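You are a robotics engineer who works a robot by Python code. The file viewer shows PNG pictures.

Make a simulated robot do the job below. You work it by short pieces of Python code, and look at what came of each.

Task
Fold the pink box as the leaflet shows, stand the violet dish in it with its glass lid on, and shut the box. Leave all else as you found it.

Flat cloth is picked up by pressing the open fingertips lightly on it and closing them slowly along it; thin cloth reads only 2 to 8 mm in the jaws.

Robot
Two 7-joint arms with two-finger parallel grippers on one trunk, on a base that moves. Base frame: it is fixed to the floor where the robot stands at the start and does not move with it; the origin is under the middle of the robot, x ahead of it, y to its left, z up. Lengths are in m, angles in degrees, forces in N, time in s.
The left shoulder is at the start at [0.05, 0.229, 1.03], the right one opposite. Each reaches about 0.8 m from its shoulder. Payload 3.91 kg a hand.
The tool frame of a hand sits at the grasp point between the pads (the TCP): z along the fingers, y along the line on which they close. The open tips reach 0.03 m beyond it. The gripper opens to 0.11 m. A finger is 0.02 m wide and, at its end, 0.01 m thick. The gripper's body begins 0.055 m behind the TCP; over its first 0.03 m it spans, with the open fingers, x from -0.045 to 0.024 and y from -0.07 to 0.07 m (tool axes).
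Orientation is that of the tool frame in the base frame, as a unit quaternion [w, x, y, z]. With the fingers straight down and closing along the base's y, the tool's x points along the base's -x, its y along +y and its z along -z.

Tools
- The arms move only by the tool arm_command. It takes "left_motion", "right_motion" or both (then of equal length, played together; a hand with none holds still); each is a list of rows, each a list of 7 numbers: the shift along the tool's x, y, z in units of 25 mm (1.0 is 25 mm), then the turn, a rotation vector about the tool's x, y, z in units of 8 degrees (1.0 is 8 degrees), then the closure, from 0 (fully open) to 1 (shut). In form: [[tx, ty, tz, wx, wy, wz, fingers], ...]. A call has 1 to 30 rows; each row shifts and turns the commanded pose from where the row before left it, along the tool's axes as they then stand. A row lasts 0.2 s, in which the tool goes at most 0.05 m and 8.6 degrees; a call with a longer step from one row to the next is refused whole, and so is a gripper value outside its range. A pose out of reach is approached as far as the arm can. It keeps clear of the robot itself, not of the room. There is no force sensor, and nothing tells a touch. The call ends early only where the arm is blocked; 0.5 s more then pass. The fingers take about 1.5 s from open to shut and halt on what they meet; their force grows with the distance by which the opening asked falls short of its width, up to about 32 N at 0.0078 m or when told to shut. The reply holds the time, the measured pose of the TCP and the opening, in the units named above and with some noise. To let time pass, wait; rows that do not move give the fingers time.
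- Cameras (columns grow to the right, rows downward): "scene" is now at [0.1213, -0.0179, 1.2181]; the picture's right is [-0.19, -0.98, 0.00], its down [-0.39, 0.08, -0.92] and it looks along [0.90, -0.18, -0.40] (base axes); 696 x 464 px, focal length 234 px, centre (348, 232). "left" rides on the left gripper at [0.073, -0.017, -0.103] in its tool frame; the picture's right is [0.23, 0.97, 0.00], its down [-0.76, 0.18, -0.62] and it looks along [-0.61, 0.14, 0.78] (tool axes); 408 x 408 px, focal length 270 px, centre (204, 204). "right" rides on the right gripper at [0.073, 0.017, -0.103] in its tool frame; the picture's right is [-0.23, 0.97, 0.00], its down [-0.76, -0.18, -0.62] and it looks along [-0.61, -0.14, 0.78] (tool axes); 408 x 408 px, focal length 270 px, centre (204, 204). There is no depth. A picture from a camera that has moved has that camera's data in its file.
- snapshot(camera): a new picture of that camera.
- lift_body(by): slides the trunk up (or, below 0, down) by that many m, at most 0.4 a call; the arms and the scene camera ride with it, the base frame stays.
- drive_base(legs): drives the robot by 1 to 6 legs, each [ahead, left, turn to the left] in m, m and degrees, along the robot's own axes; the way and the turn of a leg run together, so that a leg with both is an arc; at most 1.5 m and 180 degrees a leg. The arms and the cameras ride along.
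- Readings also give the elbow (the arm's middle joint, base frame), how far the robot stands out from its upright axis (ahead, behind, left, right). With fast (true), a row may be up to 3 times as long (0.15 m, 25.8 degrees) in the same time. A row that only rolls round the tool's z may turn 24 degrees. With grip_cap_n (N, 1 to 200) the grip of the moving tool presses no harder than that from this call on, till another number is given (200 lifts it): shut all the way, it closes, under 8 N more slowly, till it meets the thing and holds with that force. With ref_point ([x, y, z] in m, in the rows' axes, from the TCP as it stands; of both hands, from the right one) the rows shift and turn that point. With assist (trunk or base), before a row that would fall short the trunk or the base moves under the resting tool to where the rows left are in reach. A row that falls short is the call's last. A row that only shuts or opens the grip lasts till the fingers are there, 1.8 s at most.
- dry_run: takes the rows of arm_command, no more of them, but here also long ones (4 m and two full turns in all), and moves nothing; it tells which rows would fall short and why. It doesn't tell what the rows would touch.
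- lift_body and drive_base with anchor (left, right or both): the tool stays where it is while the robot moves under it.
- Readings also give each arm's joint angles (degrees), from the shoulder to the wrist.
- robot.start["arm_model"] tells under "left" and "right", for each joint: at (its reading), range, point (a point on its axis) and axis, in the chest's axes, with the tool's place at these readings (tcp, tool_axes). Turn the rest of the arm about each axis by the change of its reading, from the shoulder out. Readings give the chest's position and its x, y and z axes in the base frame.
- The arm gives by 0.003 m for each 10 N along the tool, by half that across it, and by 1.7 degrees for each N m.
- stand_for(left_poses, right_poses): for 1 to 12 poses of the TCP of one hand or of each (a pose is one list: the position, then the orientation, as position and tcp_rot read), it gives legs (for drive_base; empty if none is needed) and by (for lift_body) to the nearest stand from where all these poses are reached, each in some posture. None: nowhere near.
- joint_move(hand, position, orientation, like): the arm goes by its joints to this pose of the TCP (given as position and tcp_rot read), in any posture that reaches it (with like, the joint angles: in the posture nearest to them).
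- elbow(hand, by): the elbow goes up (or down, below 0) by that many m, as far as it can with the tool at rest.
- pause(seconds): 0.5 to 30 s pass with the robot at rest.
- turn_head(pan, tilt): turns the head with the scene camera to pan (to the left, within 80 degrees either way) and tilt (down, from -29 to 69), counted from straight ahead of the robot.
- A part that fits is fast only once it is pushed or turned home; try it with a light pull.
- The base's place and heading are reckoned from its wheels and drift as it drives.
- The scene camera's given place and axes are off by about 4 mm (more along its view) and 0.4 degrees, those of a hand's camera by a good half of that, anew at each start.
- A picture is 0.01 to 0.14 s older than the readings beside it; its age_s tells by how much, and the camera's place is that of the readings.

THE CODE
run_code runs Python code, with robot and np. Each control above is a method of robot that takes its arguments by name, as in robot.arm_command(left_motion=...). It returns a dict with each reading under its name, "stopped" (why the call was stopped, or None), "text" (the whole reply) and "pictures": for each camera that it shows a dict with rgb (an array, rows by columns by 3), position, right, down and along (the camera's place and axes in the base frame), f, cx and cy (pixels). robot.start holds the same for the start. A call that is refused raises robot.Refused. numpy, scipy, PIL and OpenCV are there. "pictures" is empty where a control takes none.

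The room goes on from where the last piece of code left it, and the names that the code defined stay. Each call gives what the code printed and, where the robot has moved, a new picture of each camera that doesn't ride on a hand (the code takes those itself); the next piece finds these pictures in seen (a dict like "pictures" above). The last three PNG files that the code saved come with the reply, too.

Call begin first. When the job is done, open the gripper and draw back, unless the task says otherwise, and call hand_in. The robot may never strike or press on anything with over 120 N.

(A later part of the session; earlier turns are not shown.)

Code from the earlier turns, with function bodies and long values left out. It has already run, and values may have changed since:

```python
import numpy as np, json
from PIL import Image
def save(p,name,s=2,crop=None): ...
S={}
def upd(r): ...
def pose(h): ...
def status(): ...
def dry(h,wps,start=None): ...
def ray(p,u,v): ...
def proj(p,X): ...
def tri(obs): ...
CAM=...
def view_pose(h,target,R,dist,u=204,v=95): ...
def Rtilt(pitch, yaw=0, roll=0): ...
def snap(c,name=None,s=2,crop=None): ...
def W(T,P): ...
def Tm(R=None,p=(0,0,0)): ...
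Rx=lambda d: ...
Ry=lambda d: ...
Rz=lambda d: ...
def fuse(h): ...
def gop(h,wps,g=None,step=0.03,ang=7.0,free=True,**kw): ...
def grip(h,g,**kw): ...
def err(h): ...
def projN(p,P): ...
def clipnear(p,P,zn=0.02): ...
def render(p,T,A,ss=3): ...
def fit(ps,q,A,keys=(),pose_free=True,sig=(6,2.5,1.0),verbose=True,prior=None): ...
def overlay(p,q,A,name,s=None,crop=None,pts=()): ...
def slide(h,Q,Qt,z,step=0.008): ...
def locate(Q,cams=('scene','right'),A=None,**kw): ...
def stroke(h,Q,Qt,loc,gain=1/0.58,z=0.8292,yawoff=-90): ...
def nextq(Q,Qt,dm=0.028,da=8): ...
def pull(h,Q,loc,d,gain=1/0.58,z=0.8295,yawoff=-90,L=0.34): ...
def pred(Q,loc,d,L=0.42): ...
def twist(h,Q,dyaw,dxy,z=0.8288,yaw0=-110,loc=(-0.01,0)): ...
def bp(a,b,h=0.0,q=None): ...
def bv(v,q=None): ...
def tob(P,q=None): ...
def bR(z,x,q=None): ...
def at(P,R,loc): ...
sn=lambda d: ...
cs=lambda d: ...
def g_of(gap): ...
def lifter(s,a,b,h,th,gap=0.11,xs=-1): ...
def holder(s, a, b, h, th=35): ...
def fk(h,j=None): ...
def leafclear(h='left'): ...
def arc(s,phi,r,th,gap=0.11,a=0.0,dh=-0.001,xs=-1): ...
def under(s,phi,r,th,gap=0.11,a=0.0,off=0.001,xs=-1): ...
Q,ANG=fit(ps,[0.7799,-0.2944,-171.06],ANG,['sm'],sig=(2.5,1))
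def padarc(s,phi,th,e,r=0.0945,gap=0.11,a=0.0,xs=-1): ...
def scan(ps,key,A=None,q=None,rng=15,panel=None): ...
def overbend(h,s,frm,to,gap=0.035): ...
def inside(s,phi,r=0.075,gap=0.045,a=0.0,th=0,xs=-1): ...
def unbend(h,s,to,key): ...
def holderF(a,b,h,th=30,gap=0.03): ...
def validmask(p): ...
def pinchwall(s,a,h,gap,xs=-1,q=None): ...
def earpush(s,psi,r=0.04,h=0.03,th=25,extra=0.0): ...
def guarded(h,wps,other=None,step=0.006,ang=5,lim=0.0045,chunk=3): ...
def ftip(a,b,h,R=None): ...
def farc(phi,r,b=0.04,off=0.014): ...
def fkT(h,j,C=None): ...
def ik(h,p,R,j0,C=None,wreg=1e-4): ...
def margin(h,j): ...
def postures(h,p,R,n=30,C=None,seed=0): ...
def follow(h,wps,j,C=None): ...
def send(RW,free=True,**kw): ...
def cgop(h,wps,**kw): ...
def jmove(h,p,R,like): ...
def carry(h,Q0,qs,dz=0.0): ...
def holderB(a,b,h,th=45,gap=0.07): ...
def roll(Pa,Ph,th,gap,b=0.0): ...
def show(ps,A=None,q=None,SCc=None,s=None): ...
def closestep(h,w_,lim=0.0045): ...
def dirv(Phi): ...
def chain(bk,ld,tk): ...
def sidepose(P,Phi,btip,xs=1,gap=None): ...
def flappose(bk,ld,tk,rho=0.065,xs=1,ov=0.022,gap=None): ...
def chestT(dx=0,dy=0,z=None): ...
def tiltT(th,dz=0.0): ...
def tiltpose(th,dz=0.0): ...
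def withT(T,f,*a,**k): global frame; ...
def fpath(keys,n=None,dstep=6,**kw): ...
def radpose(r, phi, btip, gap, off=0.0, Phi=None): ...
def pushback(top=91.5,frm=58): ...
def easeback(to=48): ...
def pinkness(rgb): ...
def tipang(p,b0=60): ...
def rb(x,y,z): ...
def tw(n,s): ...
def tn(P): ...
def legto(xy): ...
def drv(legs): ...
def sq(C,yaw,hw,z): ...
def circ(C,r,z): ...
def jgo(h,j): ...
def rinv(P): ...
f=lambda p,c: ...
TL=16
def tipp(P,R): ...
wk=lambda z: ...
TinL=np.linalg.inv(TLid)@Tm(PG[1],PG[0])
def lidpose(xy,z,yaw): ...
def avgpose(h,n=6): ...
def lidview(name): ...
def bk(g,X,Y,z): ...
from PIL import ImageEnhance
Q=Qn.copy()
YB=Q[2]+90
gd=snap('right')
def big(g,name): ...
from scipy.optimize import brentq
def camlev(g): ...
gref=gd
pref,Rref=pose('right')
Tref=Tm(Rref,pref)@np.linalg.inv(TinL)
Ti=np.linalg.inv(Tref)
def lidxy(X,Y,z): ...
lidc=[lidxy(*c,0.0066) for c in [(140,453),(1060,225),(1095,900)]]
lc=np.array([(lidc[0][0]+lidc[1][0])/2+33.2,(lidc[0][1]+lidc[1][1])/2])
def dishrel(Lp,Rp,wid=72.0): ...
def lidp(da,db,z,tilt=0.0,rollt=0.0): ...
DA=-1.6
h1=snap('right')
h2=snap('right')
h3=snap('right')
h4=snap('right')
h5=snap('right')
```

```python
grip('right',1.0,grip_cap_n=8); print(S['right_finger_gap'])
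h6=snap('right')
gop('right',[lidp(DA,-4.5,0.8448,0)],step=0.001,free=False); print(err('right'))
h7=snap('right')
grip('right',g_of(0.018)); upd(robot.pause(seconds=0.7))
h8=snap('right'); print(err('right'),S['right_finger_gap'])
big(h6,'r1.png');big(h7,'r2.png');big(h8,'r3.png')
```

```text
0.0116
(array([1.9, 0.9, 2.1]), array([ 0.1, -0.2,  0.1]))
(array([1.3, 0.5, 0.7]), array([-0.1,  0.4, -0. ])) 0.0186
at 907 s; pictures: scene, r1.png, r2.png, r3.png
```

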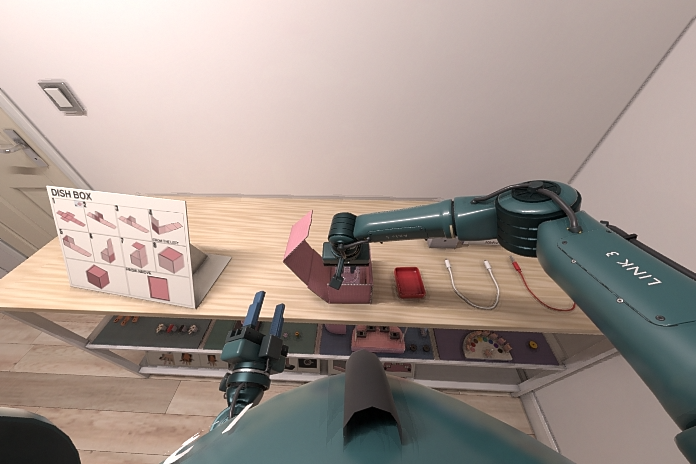

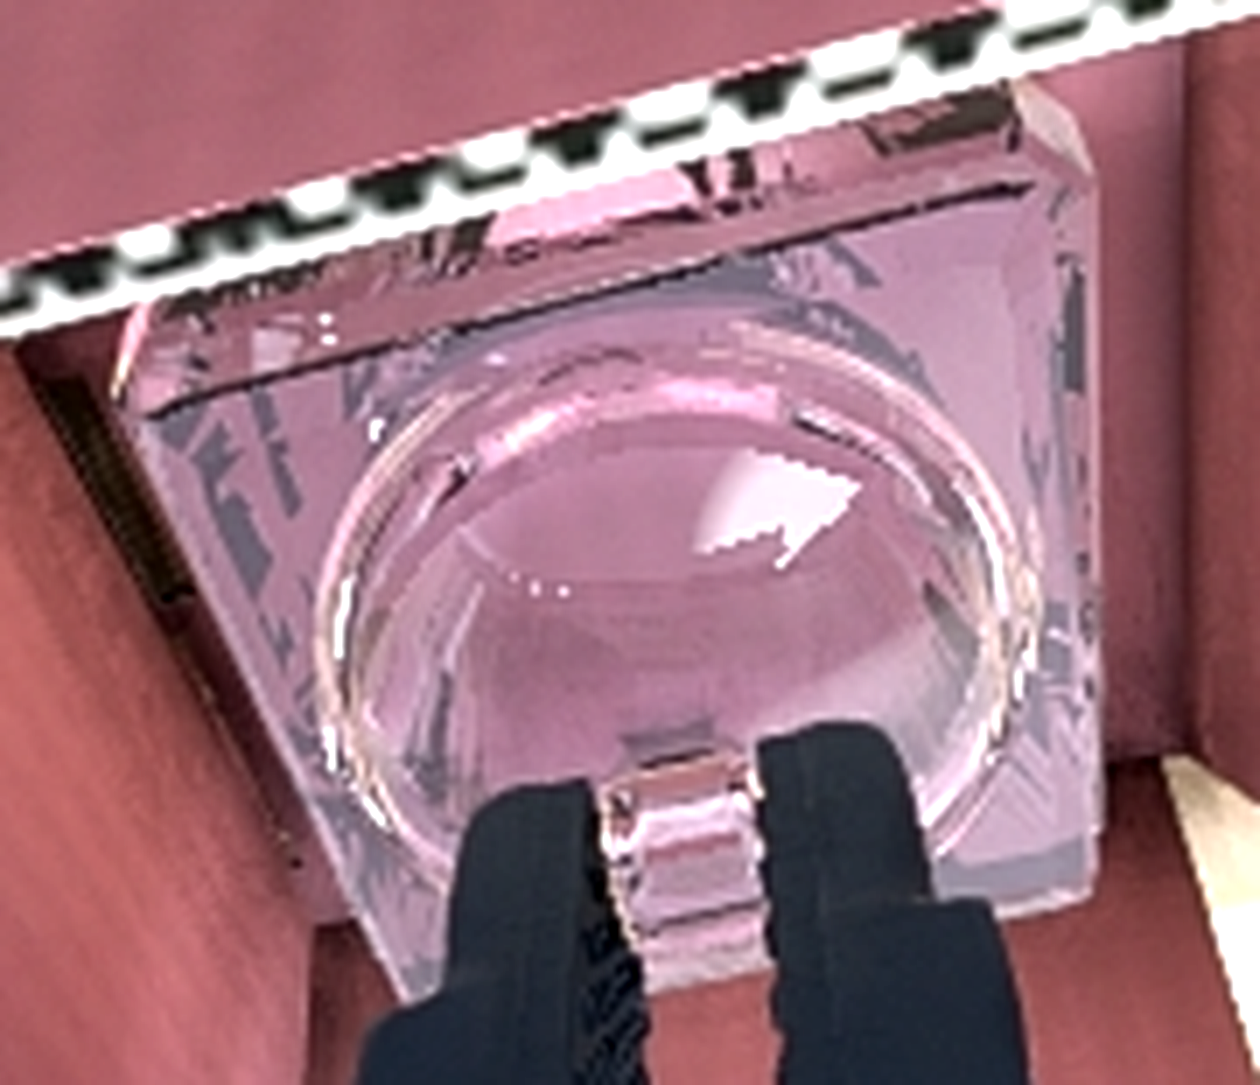

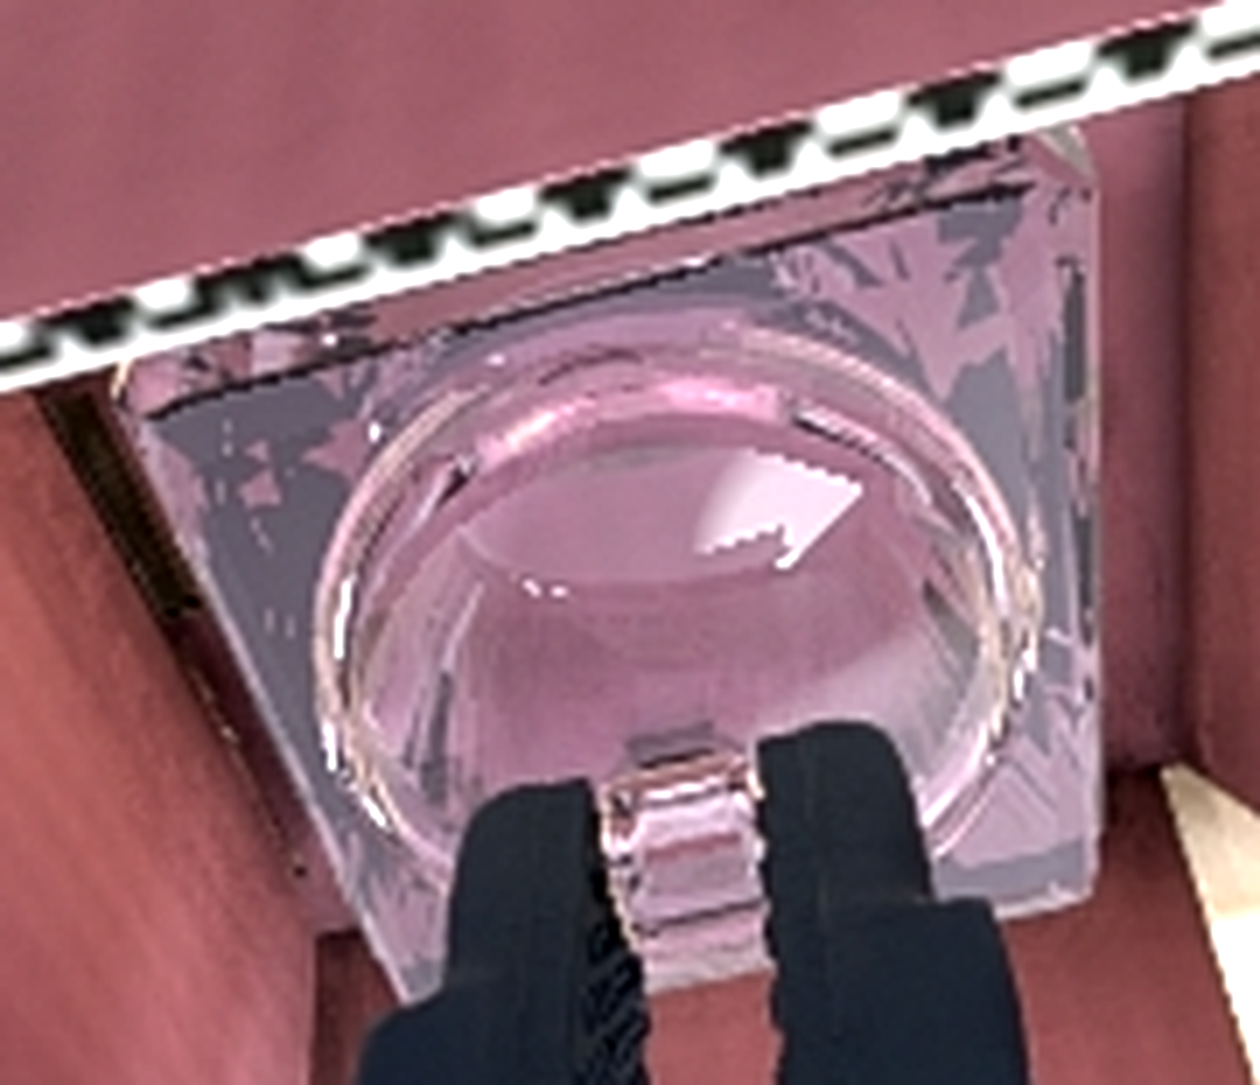

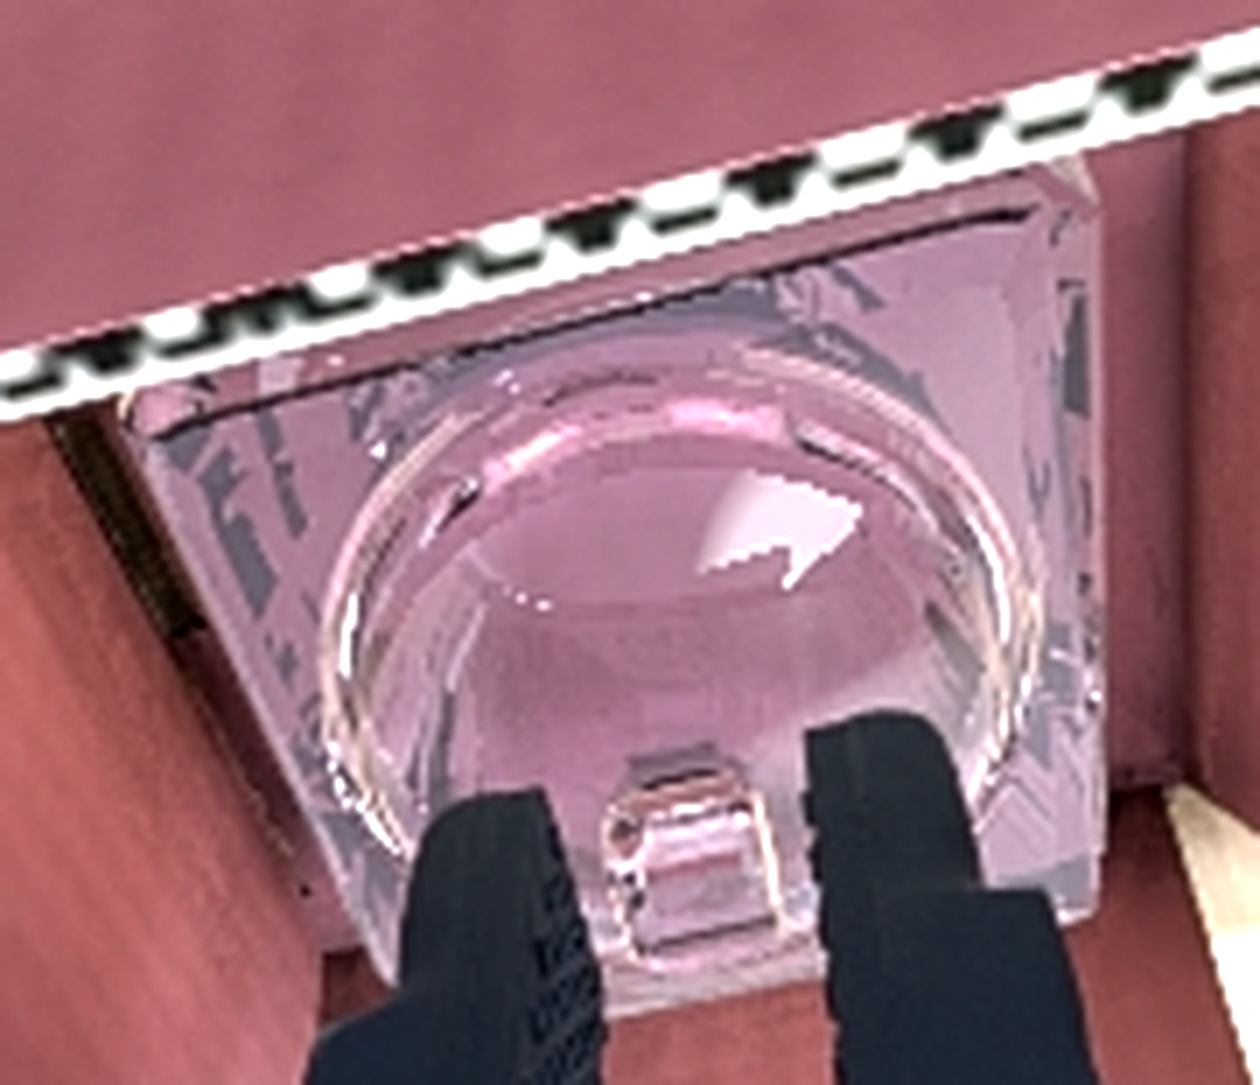

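```python
grip('right',g_of(0.05))
gop('right',[lidp(DA,-4.5,0.87,0)],step=0.008)
DP=bp(-0.0075,0,0.045)
V=[]
def vp(R,dist,v=120):
    p=view_pose('right',DP,R,dist,v=v); return p,R
w1=vp(Rtilt(5,YB),0.19); print(tob(w1[0])); cgop('right',[w1],step=0.015); V.append(snap('right'))
w2=vp(Rtilt(0,YB+75),0.215); print(tob(w2[0]),dry('right',[(w1[0]+[0,0,0.03],w1[1]),w2])[:100])
w3=vp(Rtilt(0,YB-180),0.215)
save(V[0],'r.png',6,(110,30,300,210)); status()
```

```text
[-0.0061 -0.0006  0.1193]
[-0.0048 -0.0014  0.1424] right hand would fall short: row 8, 9, 10 (row 8: joint 7 at its end (1 is at the shoulder); short b
left [ 0.5815 -0.2547  0.9525] z [0.988 0.153 0.   ] y [-0.077  0.496  0.865] gap 0.0501 j [-23.4, 35.3, -39.1, 124.3, -86.1, -49.4, 38.3]
right [ 0.7739 -0.3922  0.9206] z [ 0.089  0.017 -0.996] y [-0.146  0.989  0.003] gap 0.0506 j [82.3, 4.8, -105.6, 67.4, -96.0, 69.7, -114.1]
base [0.2669, -0.4808, 9.0] chest [0.2641, -0.4819, 1.2496] t 911.1
at 911 s; pictures: scene, r.png
```

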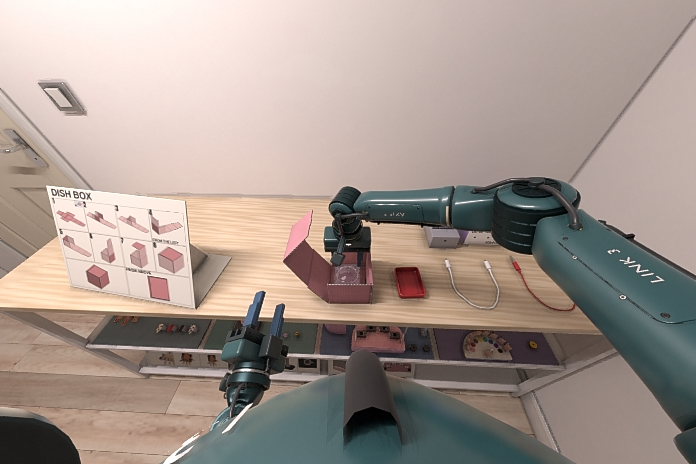

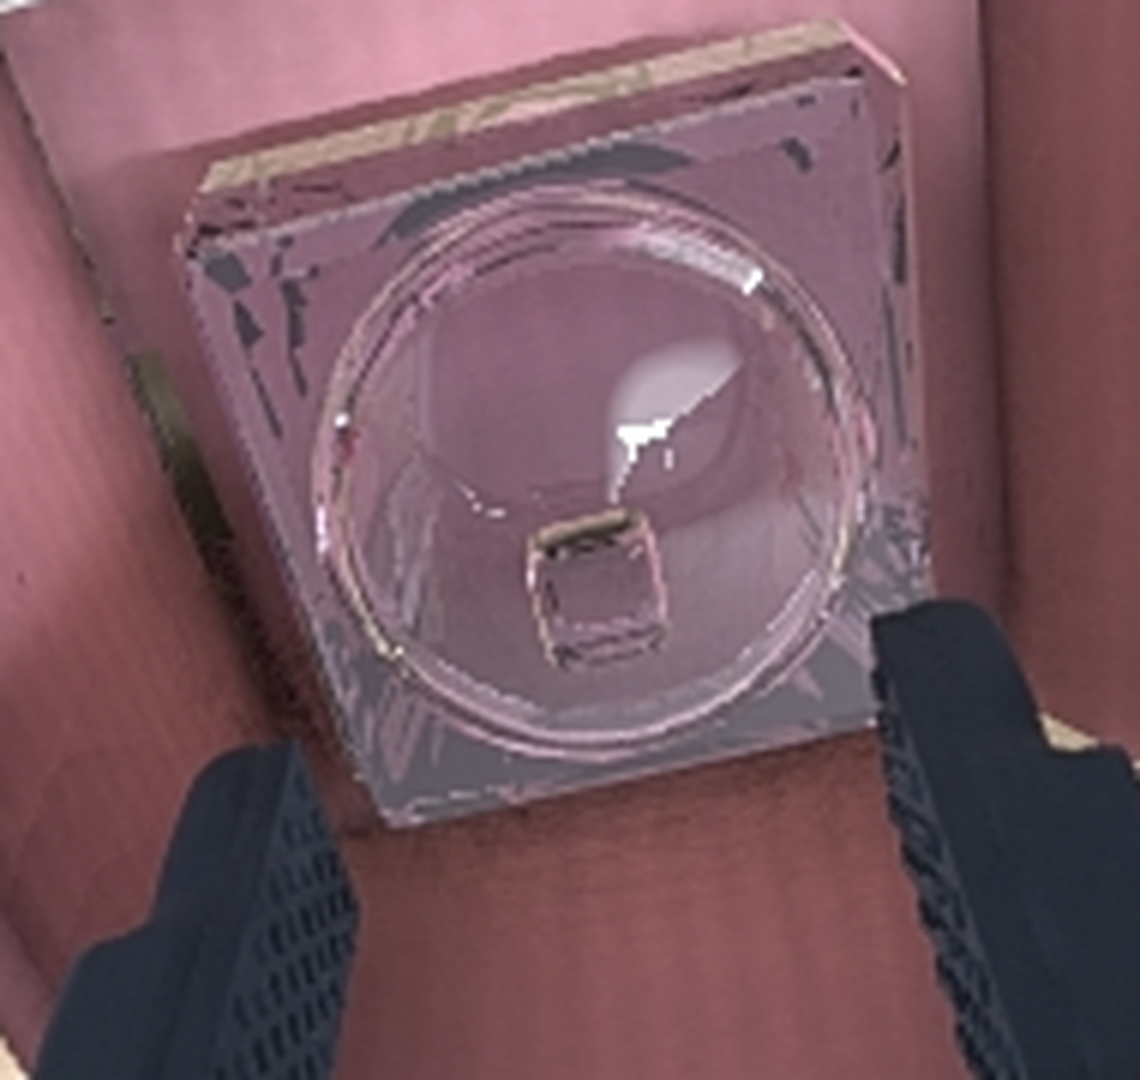

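```python
grip('right',0.0)
pS=bp(0.09,0.0,0.19)
cgop('right',[(bp(0.0,0,0.17),Rtilt(5,YB)),(pS,Rtilt(0,YB)),(pS,Rtilt(0,YB-90)),(pS,Rtilt(0,YB-180))],ang=8)
cgop('right',[(bp(0.005,0.005,0.135),Rtilt(0,YB-180))],step=0.02); V.append(snap('right'))
cgop('right',[(bp(0.01,0.0,0.15),Rtilt(0,YB-180)),(bp(0.01,0.0,0.15),Rtilt(0,YB-270)),(bp(0.01,0.0,0.135),Rtilt(0,YB-270))],step=0.02,ang=8); V.append(snap('right'))
for g,n in ((V[1],'r1.png'),(V[2],'r2.png')):
    u,v=proj(g,DP).astype(int); g['crop']=(u-75,v-75,u+75,v+75); save(g,n,7,g['crop']); print(g['crop'])
status()
```

```text
(np.int64(122), np.int64(52), np.int64(272), np.int64(202))
(np.int64(139), np.int64(62), np.int64(289), np.int64(212))
left [ 0.5815 -0.2547  0.9526] z [0.988 0.153 0.   ] y [-0.077  0.496  0.865] gap 0.0501 j [-22.8, 35.9, -39.9, 124.4, -85.7, -50.2, 38.2]
right [ 0.7774 -0.4077  0.9379] z [-0.004 -0.002 -1.   ] y [-0.99  -0.141  0.004] gap 0.1098 j [86.3, 5.4, -108.8, 65.3, -85.1, 71.2, 150.4]
base [0.2669, -0.4808, 9.0] chest [0.2637, -0.4819, 1.2487] t 923.5
at 924 s; pictures: scene, r1.png, r2.png
```

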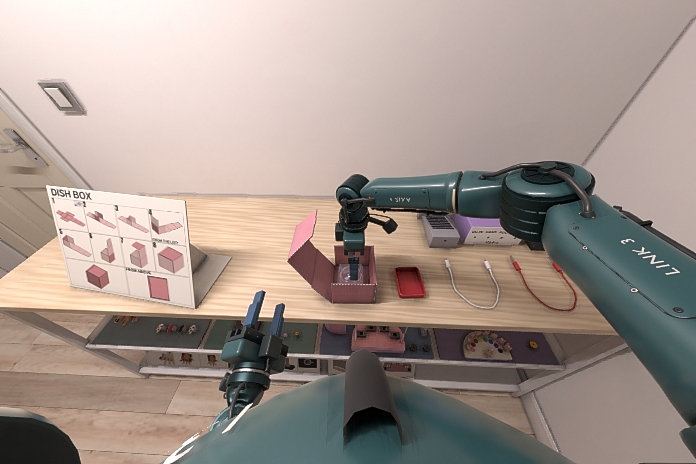

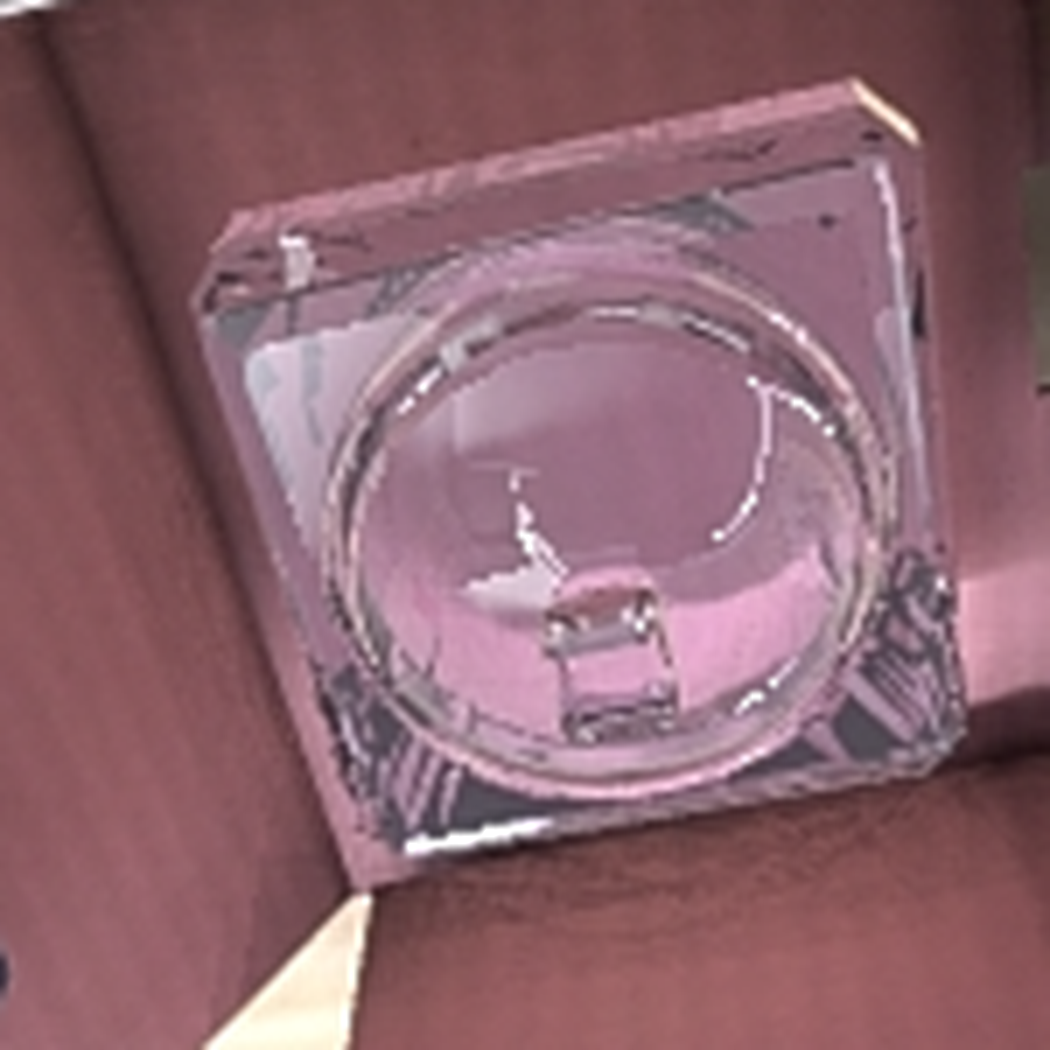

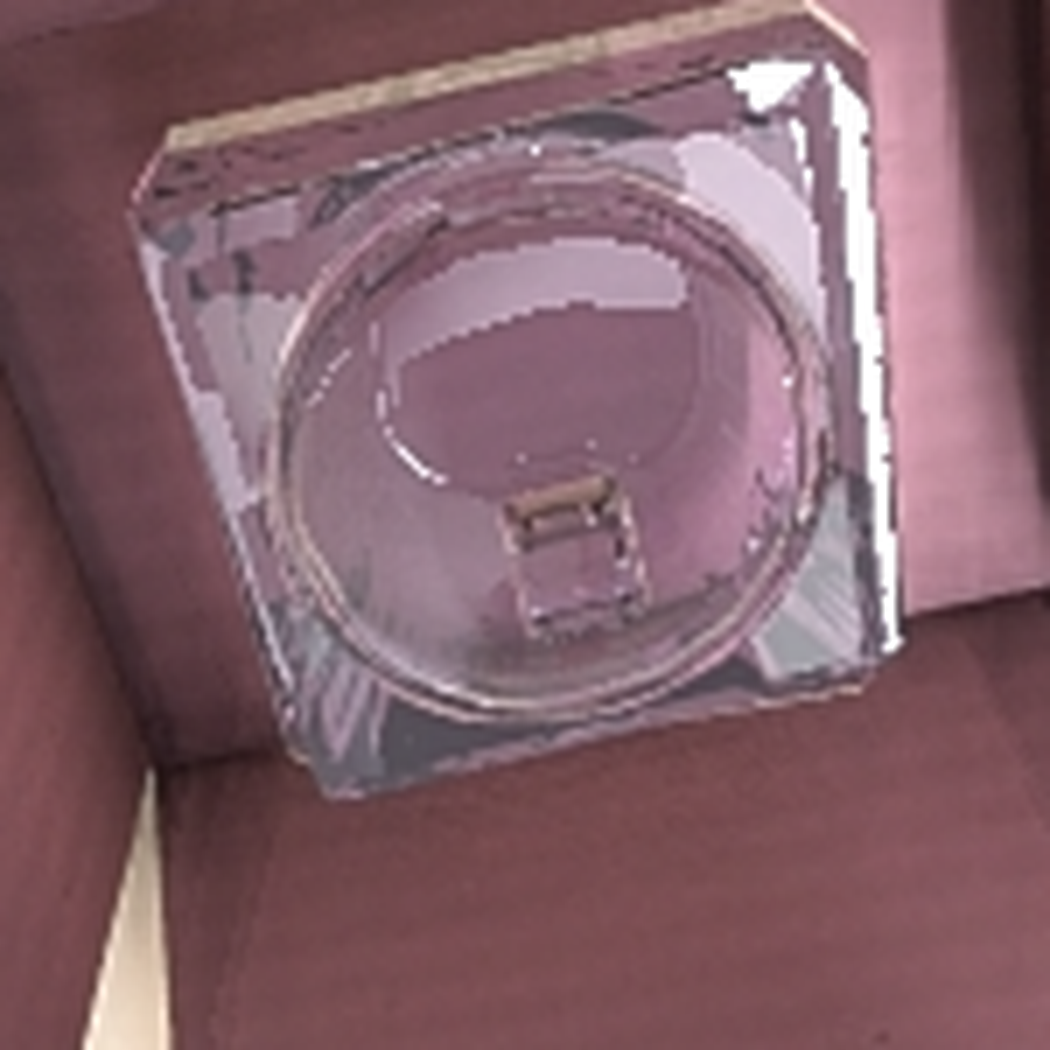

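```python
ps=[snap(c) for c in ['scene','left','right']]
Qn,A=fit(ps,Q,ANG,keys=('back','lid','tuck'))
show(ps,ANG,Q,(250,170,450,340))
def px0(X,Y): return (V[0],110+X/6,30+Y/6)
def px(i,X,Y): c=V[i]['crop']; return (V[i],c[0]+X/7,c[1]+Y/7)
obs={'near,+a':[px0(186,258),px(1,930,772),px(2,825,58)],'near,-a':[px0(868,76),px(1,400,858),px(2,868,690)],
     'far,+a':[px0(392,828),px(1,884,155),px(2,140,232)],'far,-a':[px(1,205,318),px(2,330,800)],'knob':[px0(600,605),px(1,620,690),px(2,578,590)]}
for k,o in obs.items():
    P,res=tri(o); print(k,(tob(P)*1000).round(1),np.round(res,1).tolist())
```

```text
fit [  0.7767  -0.4064 -81.2029] {'back': 57.2, 'lid': 9.1, 'tuck': 67.8}
near,+a [ 29.7 -37.2  44. ] [[-8.5, -0.8], [-2.7, -2.7], [1.2, 4.5]]
near,-a [-37.4 -36.6  43.6] [[-9.4, 2.3], [-5.8, -0.6], [2.5, 0.5]]
far,+a [30.3 31.  47.7] [[-8.6, -0.6], [-6.0, -1.9], [0.6, 4.1]]
far,-a [-32.6  29.4  50.2] [[-0.3, 0.4], [-0.3, -0.3]]
knob [-3.7 -5.5 71.8] [[-10.0, 0.2], [-6.8, -1.1], [1.2, 1.9]]
at 924 s; pictures: ms.png, mh.png
```

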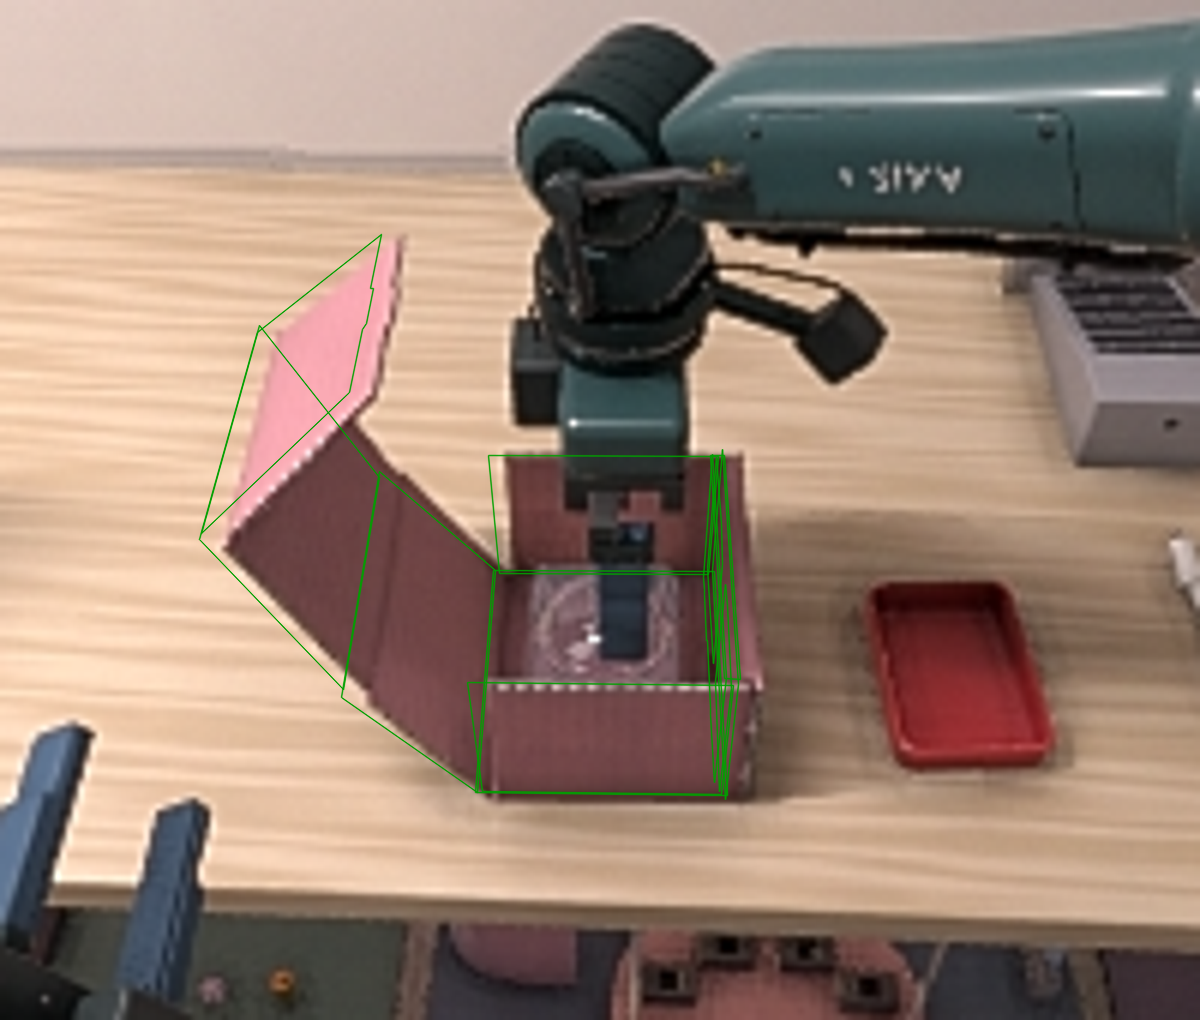

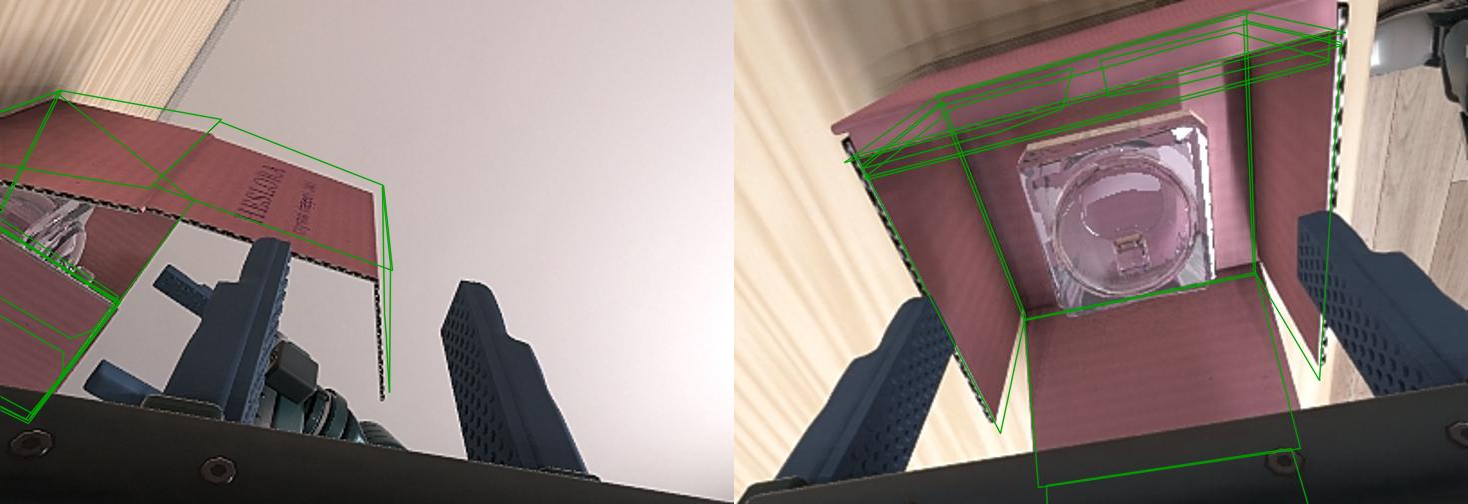

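```python
Q=Qn.copy(); ANG.update(back=57,lid=9.5,tuck=67.5); YB=Q[2]+90
for k,o in obs.items():
    P,res=tri(o[-2:]); print(k,(tob(P)*1000).round(1),np.round(res,1).tolist())
Rs=Rz(-14)@sidepose((0,0),180,0,-1)[1]
cam=bp(-0.148,-0.225,0.056); pv=cam-Rs@CAM['left']['pos']; print(tob(pv),tob(pv+0.03*Rs[:,2]))
cgop('left',[(pv+[-0.02,0.03,0.05],Rs,g_of(0.01)),(pv,Rs)],step=0.02)
gl=snap('left'); u,v=proj(gl,bp(-0.035,0,0.045)).astype(int); print(u,v)
def lside(name,g=None):
    g=g or snap('left'); u,v=proj(g,bp(-0.03,0,0.045)).astype(int)
    im=Image.fromarray(g['rgb']).crop((u-50,v-50,u+50,v+50)).resize((1000,1000),Image.LANCZOS).rotate(90+13,Image.BICUBIC); ImageEnhance.Contrast(im).enhance(1.4).save(name); return g
lside('l.png',gl); save(gl,'l2.png',2); status()
```

```text
near,+a [ 23.5 -37.3  47.5] [[1.2, -1.3], [1.4, 1.7]]
near,-a [-39.7 -33.   52.2] [[-0.2, 0.4], [-0.3, -0.3]]
far,+a [25.5 29.6 50.8] [[0.0, -0.1], [0.1, 0.0]]
far,-a [-40.9  29.8  50.2] [[-0.3, 0.4], [-0.3, -0.3]]
knob [-7.7 -4.9 76.9] [[-0.4, 0.5], [-0.4, -0.4]]
[-0.0523 -0.1427  0.073 ] [-0.045  -0.1136  0.073 ]
177 67
left [ 0.6298 -0.3779  0.8751] z [ 0.996 -0.093  0.005] y [-0.005 -0.001  1.   ] gap 0.01 j [-5.5, 22.9, -56.2, 99.8, -95.3, -44.7, 17.9]
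right [ 0.7772 -0.4074  0.9381] z [-0.005 -0.003 -1.   ] y [-0.99  -0.142  0.006] gap 0.1098 j [86.4, 5.4, -108.8, 65.4, -85.1, 71.2, 150.3]
base [0.267, -0.4808, 9.0] chest [0.2639, -0.4818, 1.2483] t 925.7
at 926 s; pictures: scene, l.png, l2.png
```

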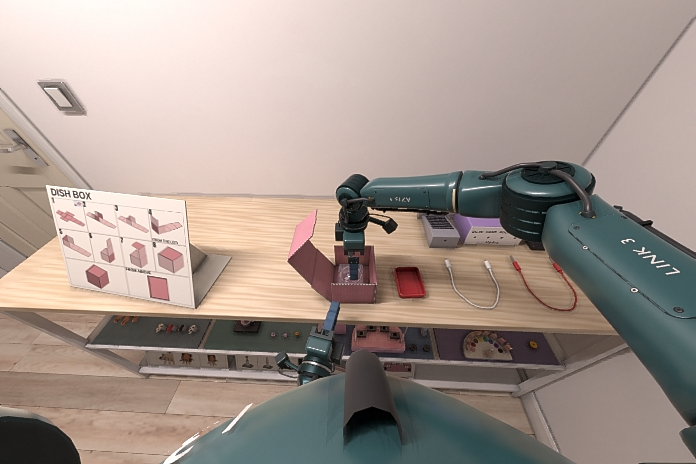

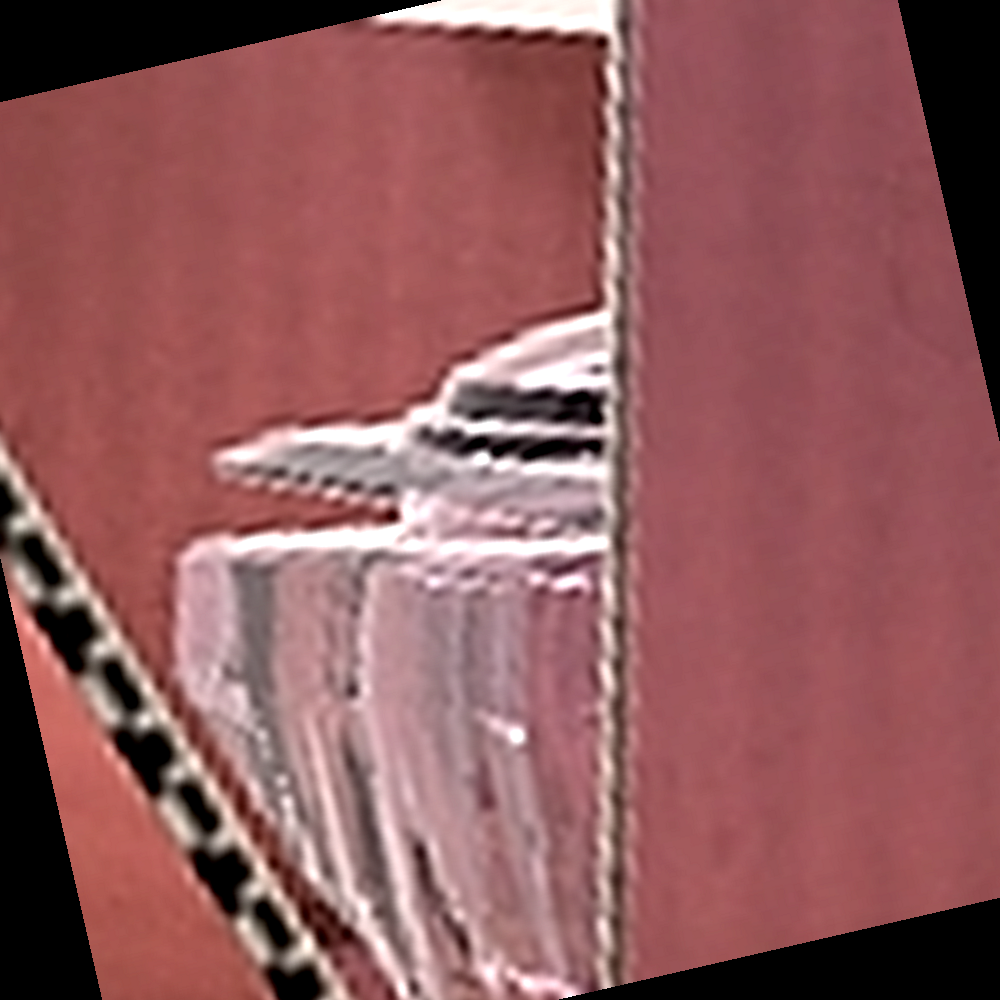

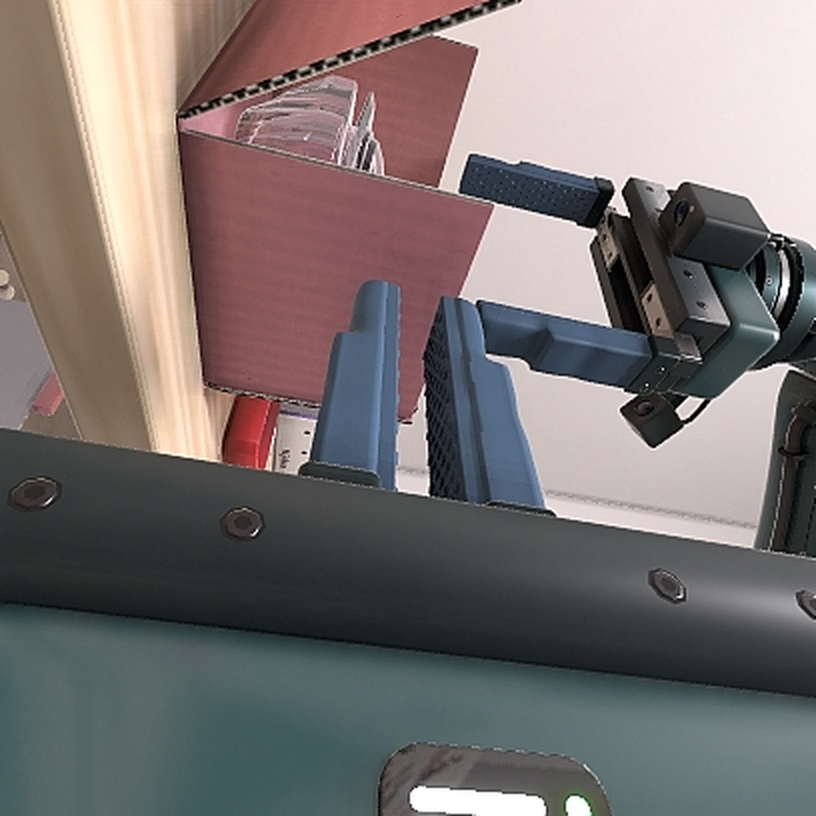

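```python
Rq=Rtilt(0,YB+90)
grip('right',1.0,grip_cap_n=200)
def tq(a,b,h): return (bp(a,b,h+0.03),Rq)
cgop('right',[tq(-0.008,0.045,0.11)],step=0.02)
cgop('right',[tq(-0.008,0.045,0.06)],step=0.01)
gop('right',[tq(-0.008,0.045,0.047)],step=0.004); print(err('right'))
ims=[]
def lcrop():
    g=snap('left'); u,v=proj(g,bp(-0.03,0,0.045)).astype(int)
    return np.array(Image.fromarray(g['rgb']).crop((u-50,v-50,u+50,v+50)).resize((700,700),Image.LANCZOS).rotate(103,Image.BICUBIC).crop((80,130,480,480)))
ims.append(lcrop())
for b in (0.042,0.040,0.039,0.038,0.037):
    gop('right',[tq(-0.008,b,0.047)],step=0.002,free=False); print(b,err('right')[0]); ims.append(lcrop())
Image.fromarray(np.vstack([np.hstack(ims[:3]),np.hstack(ims[3:])])).save('l.png')
save(snap('right'),'r.png',3,(0,0,408,280))
```

```text
(array([ 1.5, -0.1, -0.3]), array([-0.1, -0. , -0.1]))
0.042 [ 0.3  0.5 -1.3]
0.04 [ 0.1  0.3 -1. ]
0.039 [ 0.9 -0.2 -1.4]
0.038 [ 1.6 -0.  -0.7]
0.037 [ 1.8 -1.2 -0.6]
at 935 s; pictures: scene, l.png, r.png
```

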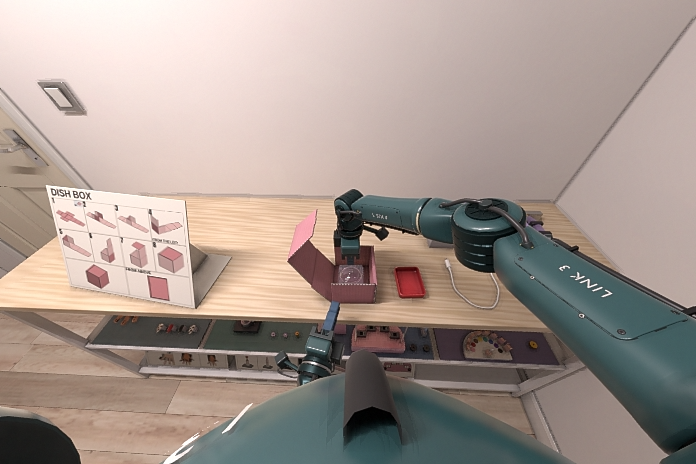

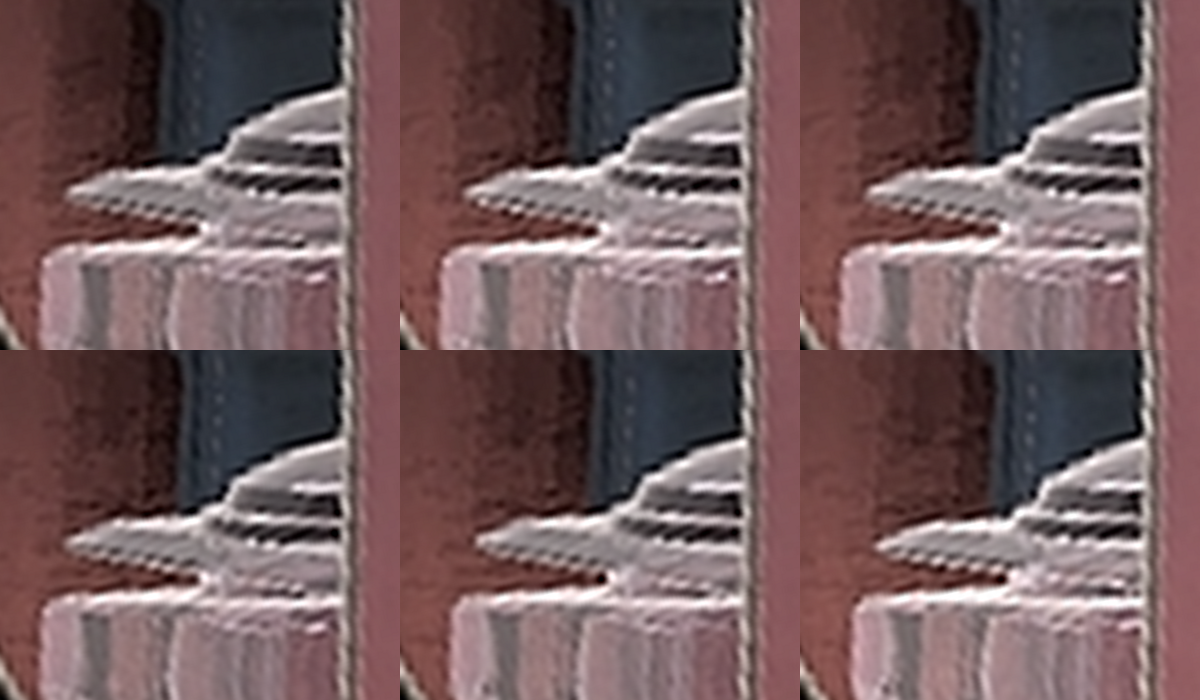

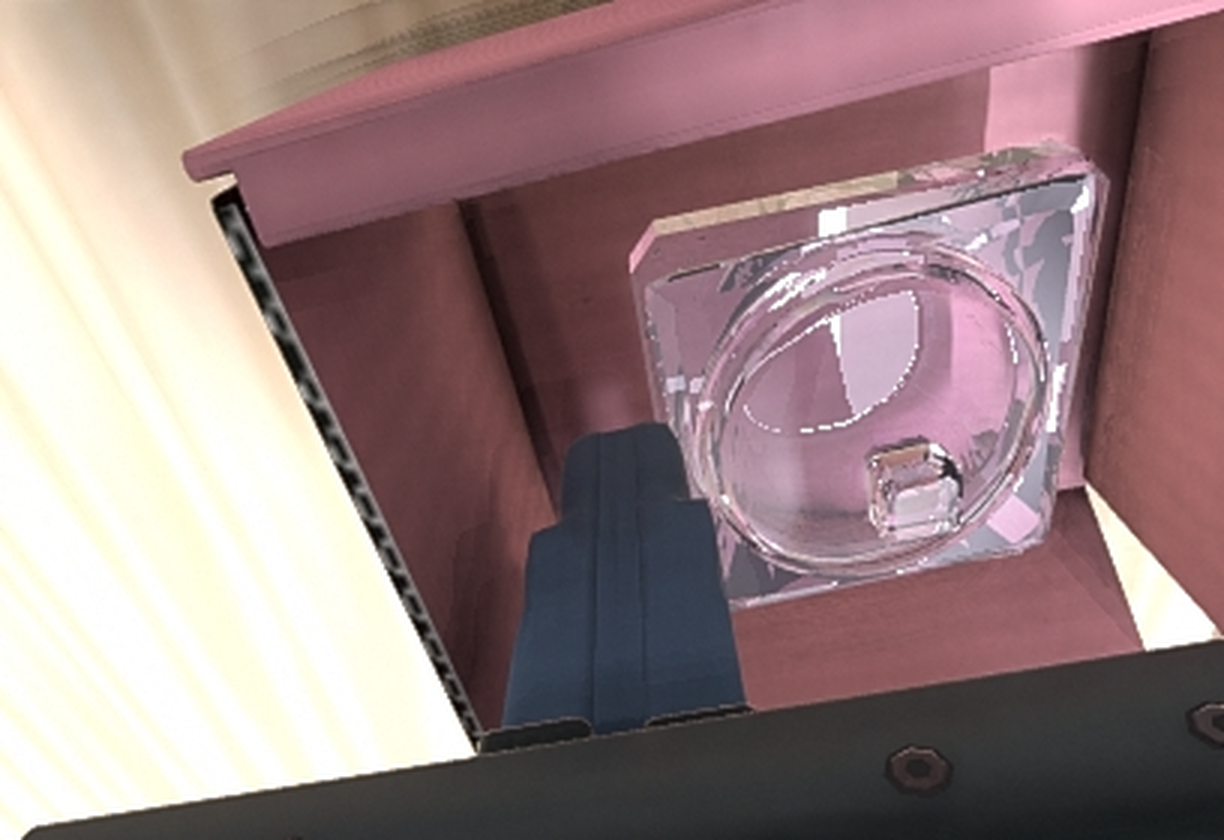

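```python
gop('right',[tq(-0.008,0.044,0.047),tq(-0.008,0.044,0.085)],step=0.006)
gop('right',[tq(-0.008,0.024,0.085)],step=0.008)
gop('right',[tq(-0.008,0.024,0.067)],step=0.006); print(err('right')[0])
ims=[lcrop()]; r0=snap('right')
for hh in (0.064,0.062,0.061,0.060,0.059):
    gop('right',[tq(-0.008,0.024,hh)],step=0.002,free=False); print(hh,err('right')[0]); ims.append(lcrop())
Image.fromarray(np.vstack([np.hstack(ims[:3]),np.hstack(ims[3:])])).save('l.png')
save(snap('right'),'r.png',4,(100,20,380,260))
```

```text
[ 0.6 -0.1  0.1]
0.064 [-0.1 -1.1  1. ]
0.062 [-1.  -0.6  0.1]
0.061 [-0.4 -0.8 -0.2]
0.06 [-0.2 -0.9  0.8]
0.059 [-0.1  0.6  2.5]
at 942 s; pictures: scene, l.png, r.png
```

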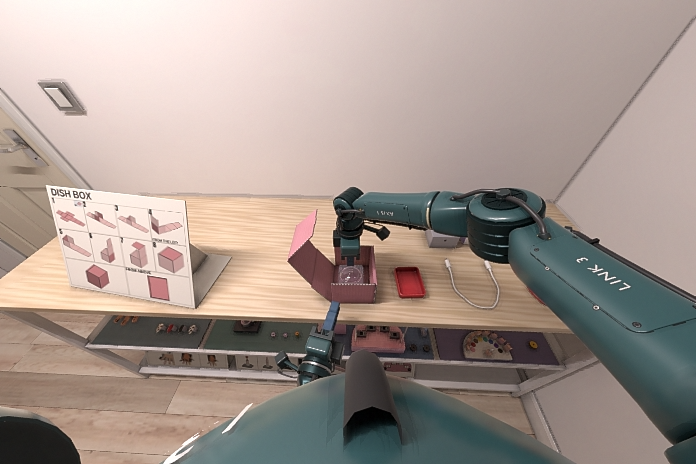

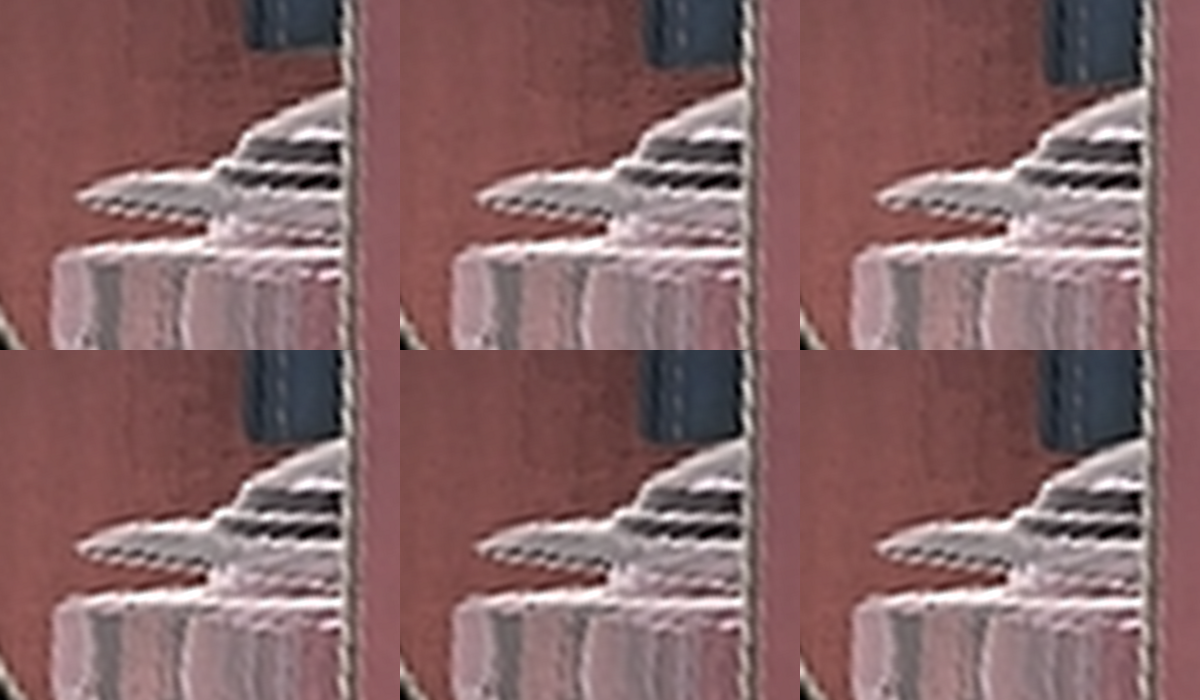

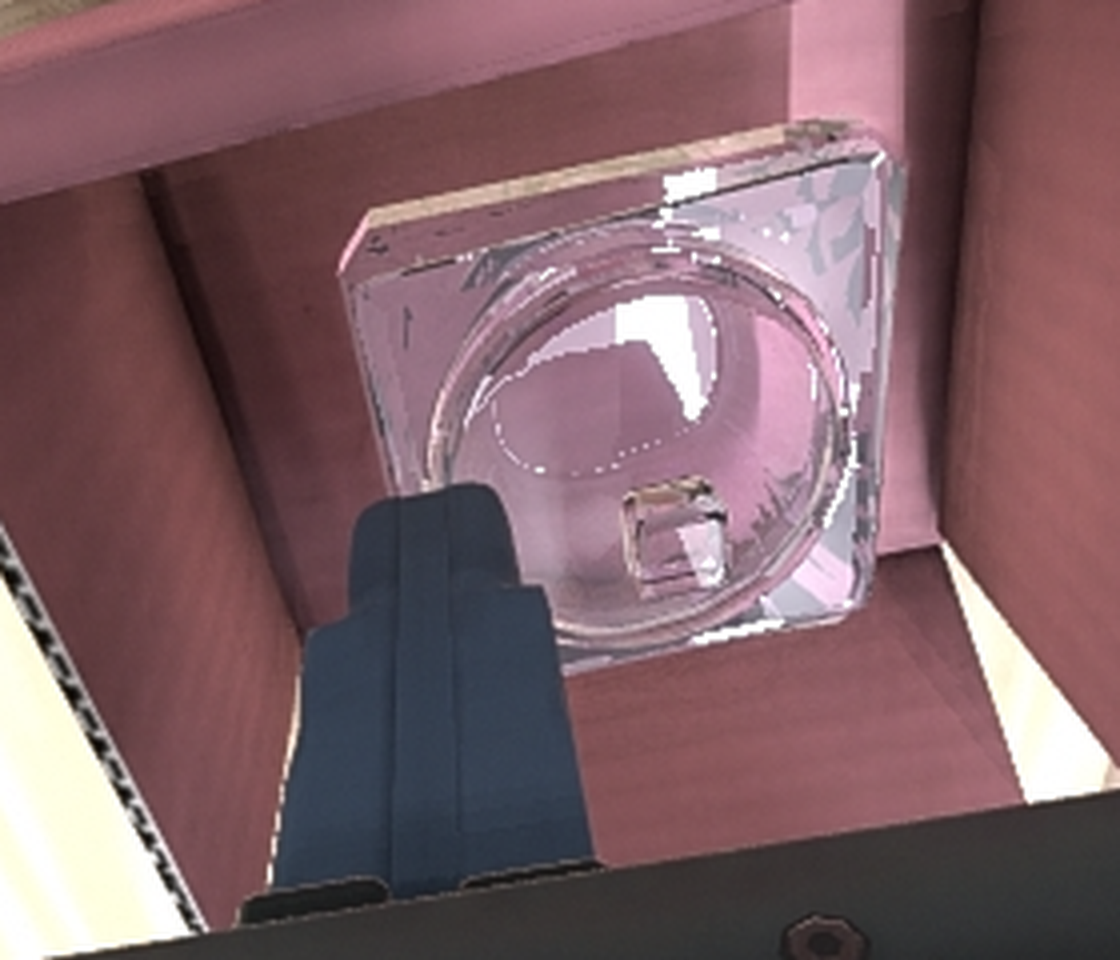

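```python
ims=[lcrop()]
for hh in (0.058,0.057,0.056):
    gop('right',[tq(-0.008,0.024,hh)],step=0.002,free=False); print(hh,err('right')[0]); ims.append(lcrop())
r1=snap('right')
gop('right',[tq(-0.008,0.024,0.066)],step=0.003,free=False); print(err('right')[0]); ims.append(lcrop()); ims.append(ims[-1])
Image.fromarray(np.vstack([np.hstack(ims[:3]),np.hstack(ims[3:])])).save('l.png')
save(r1,'r.png',4,(100,20,380,260))
```

```text
0.058 [-0.3 -0.6  1.1]
0.057 [-0.1 -0.5  1.8]
0.056 [ 0.1 -0.6  2.6]
[ 0.3  0.3 -0.6]
at 945 s; pictures: scene, l.png, r.png
```

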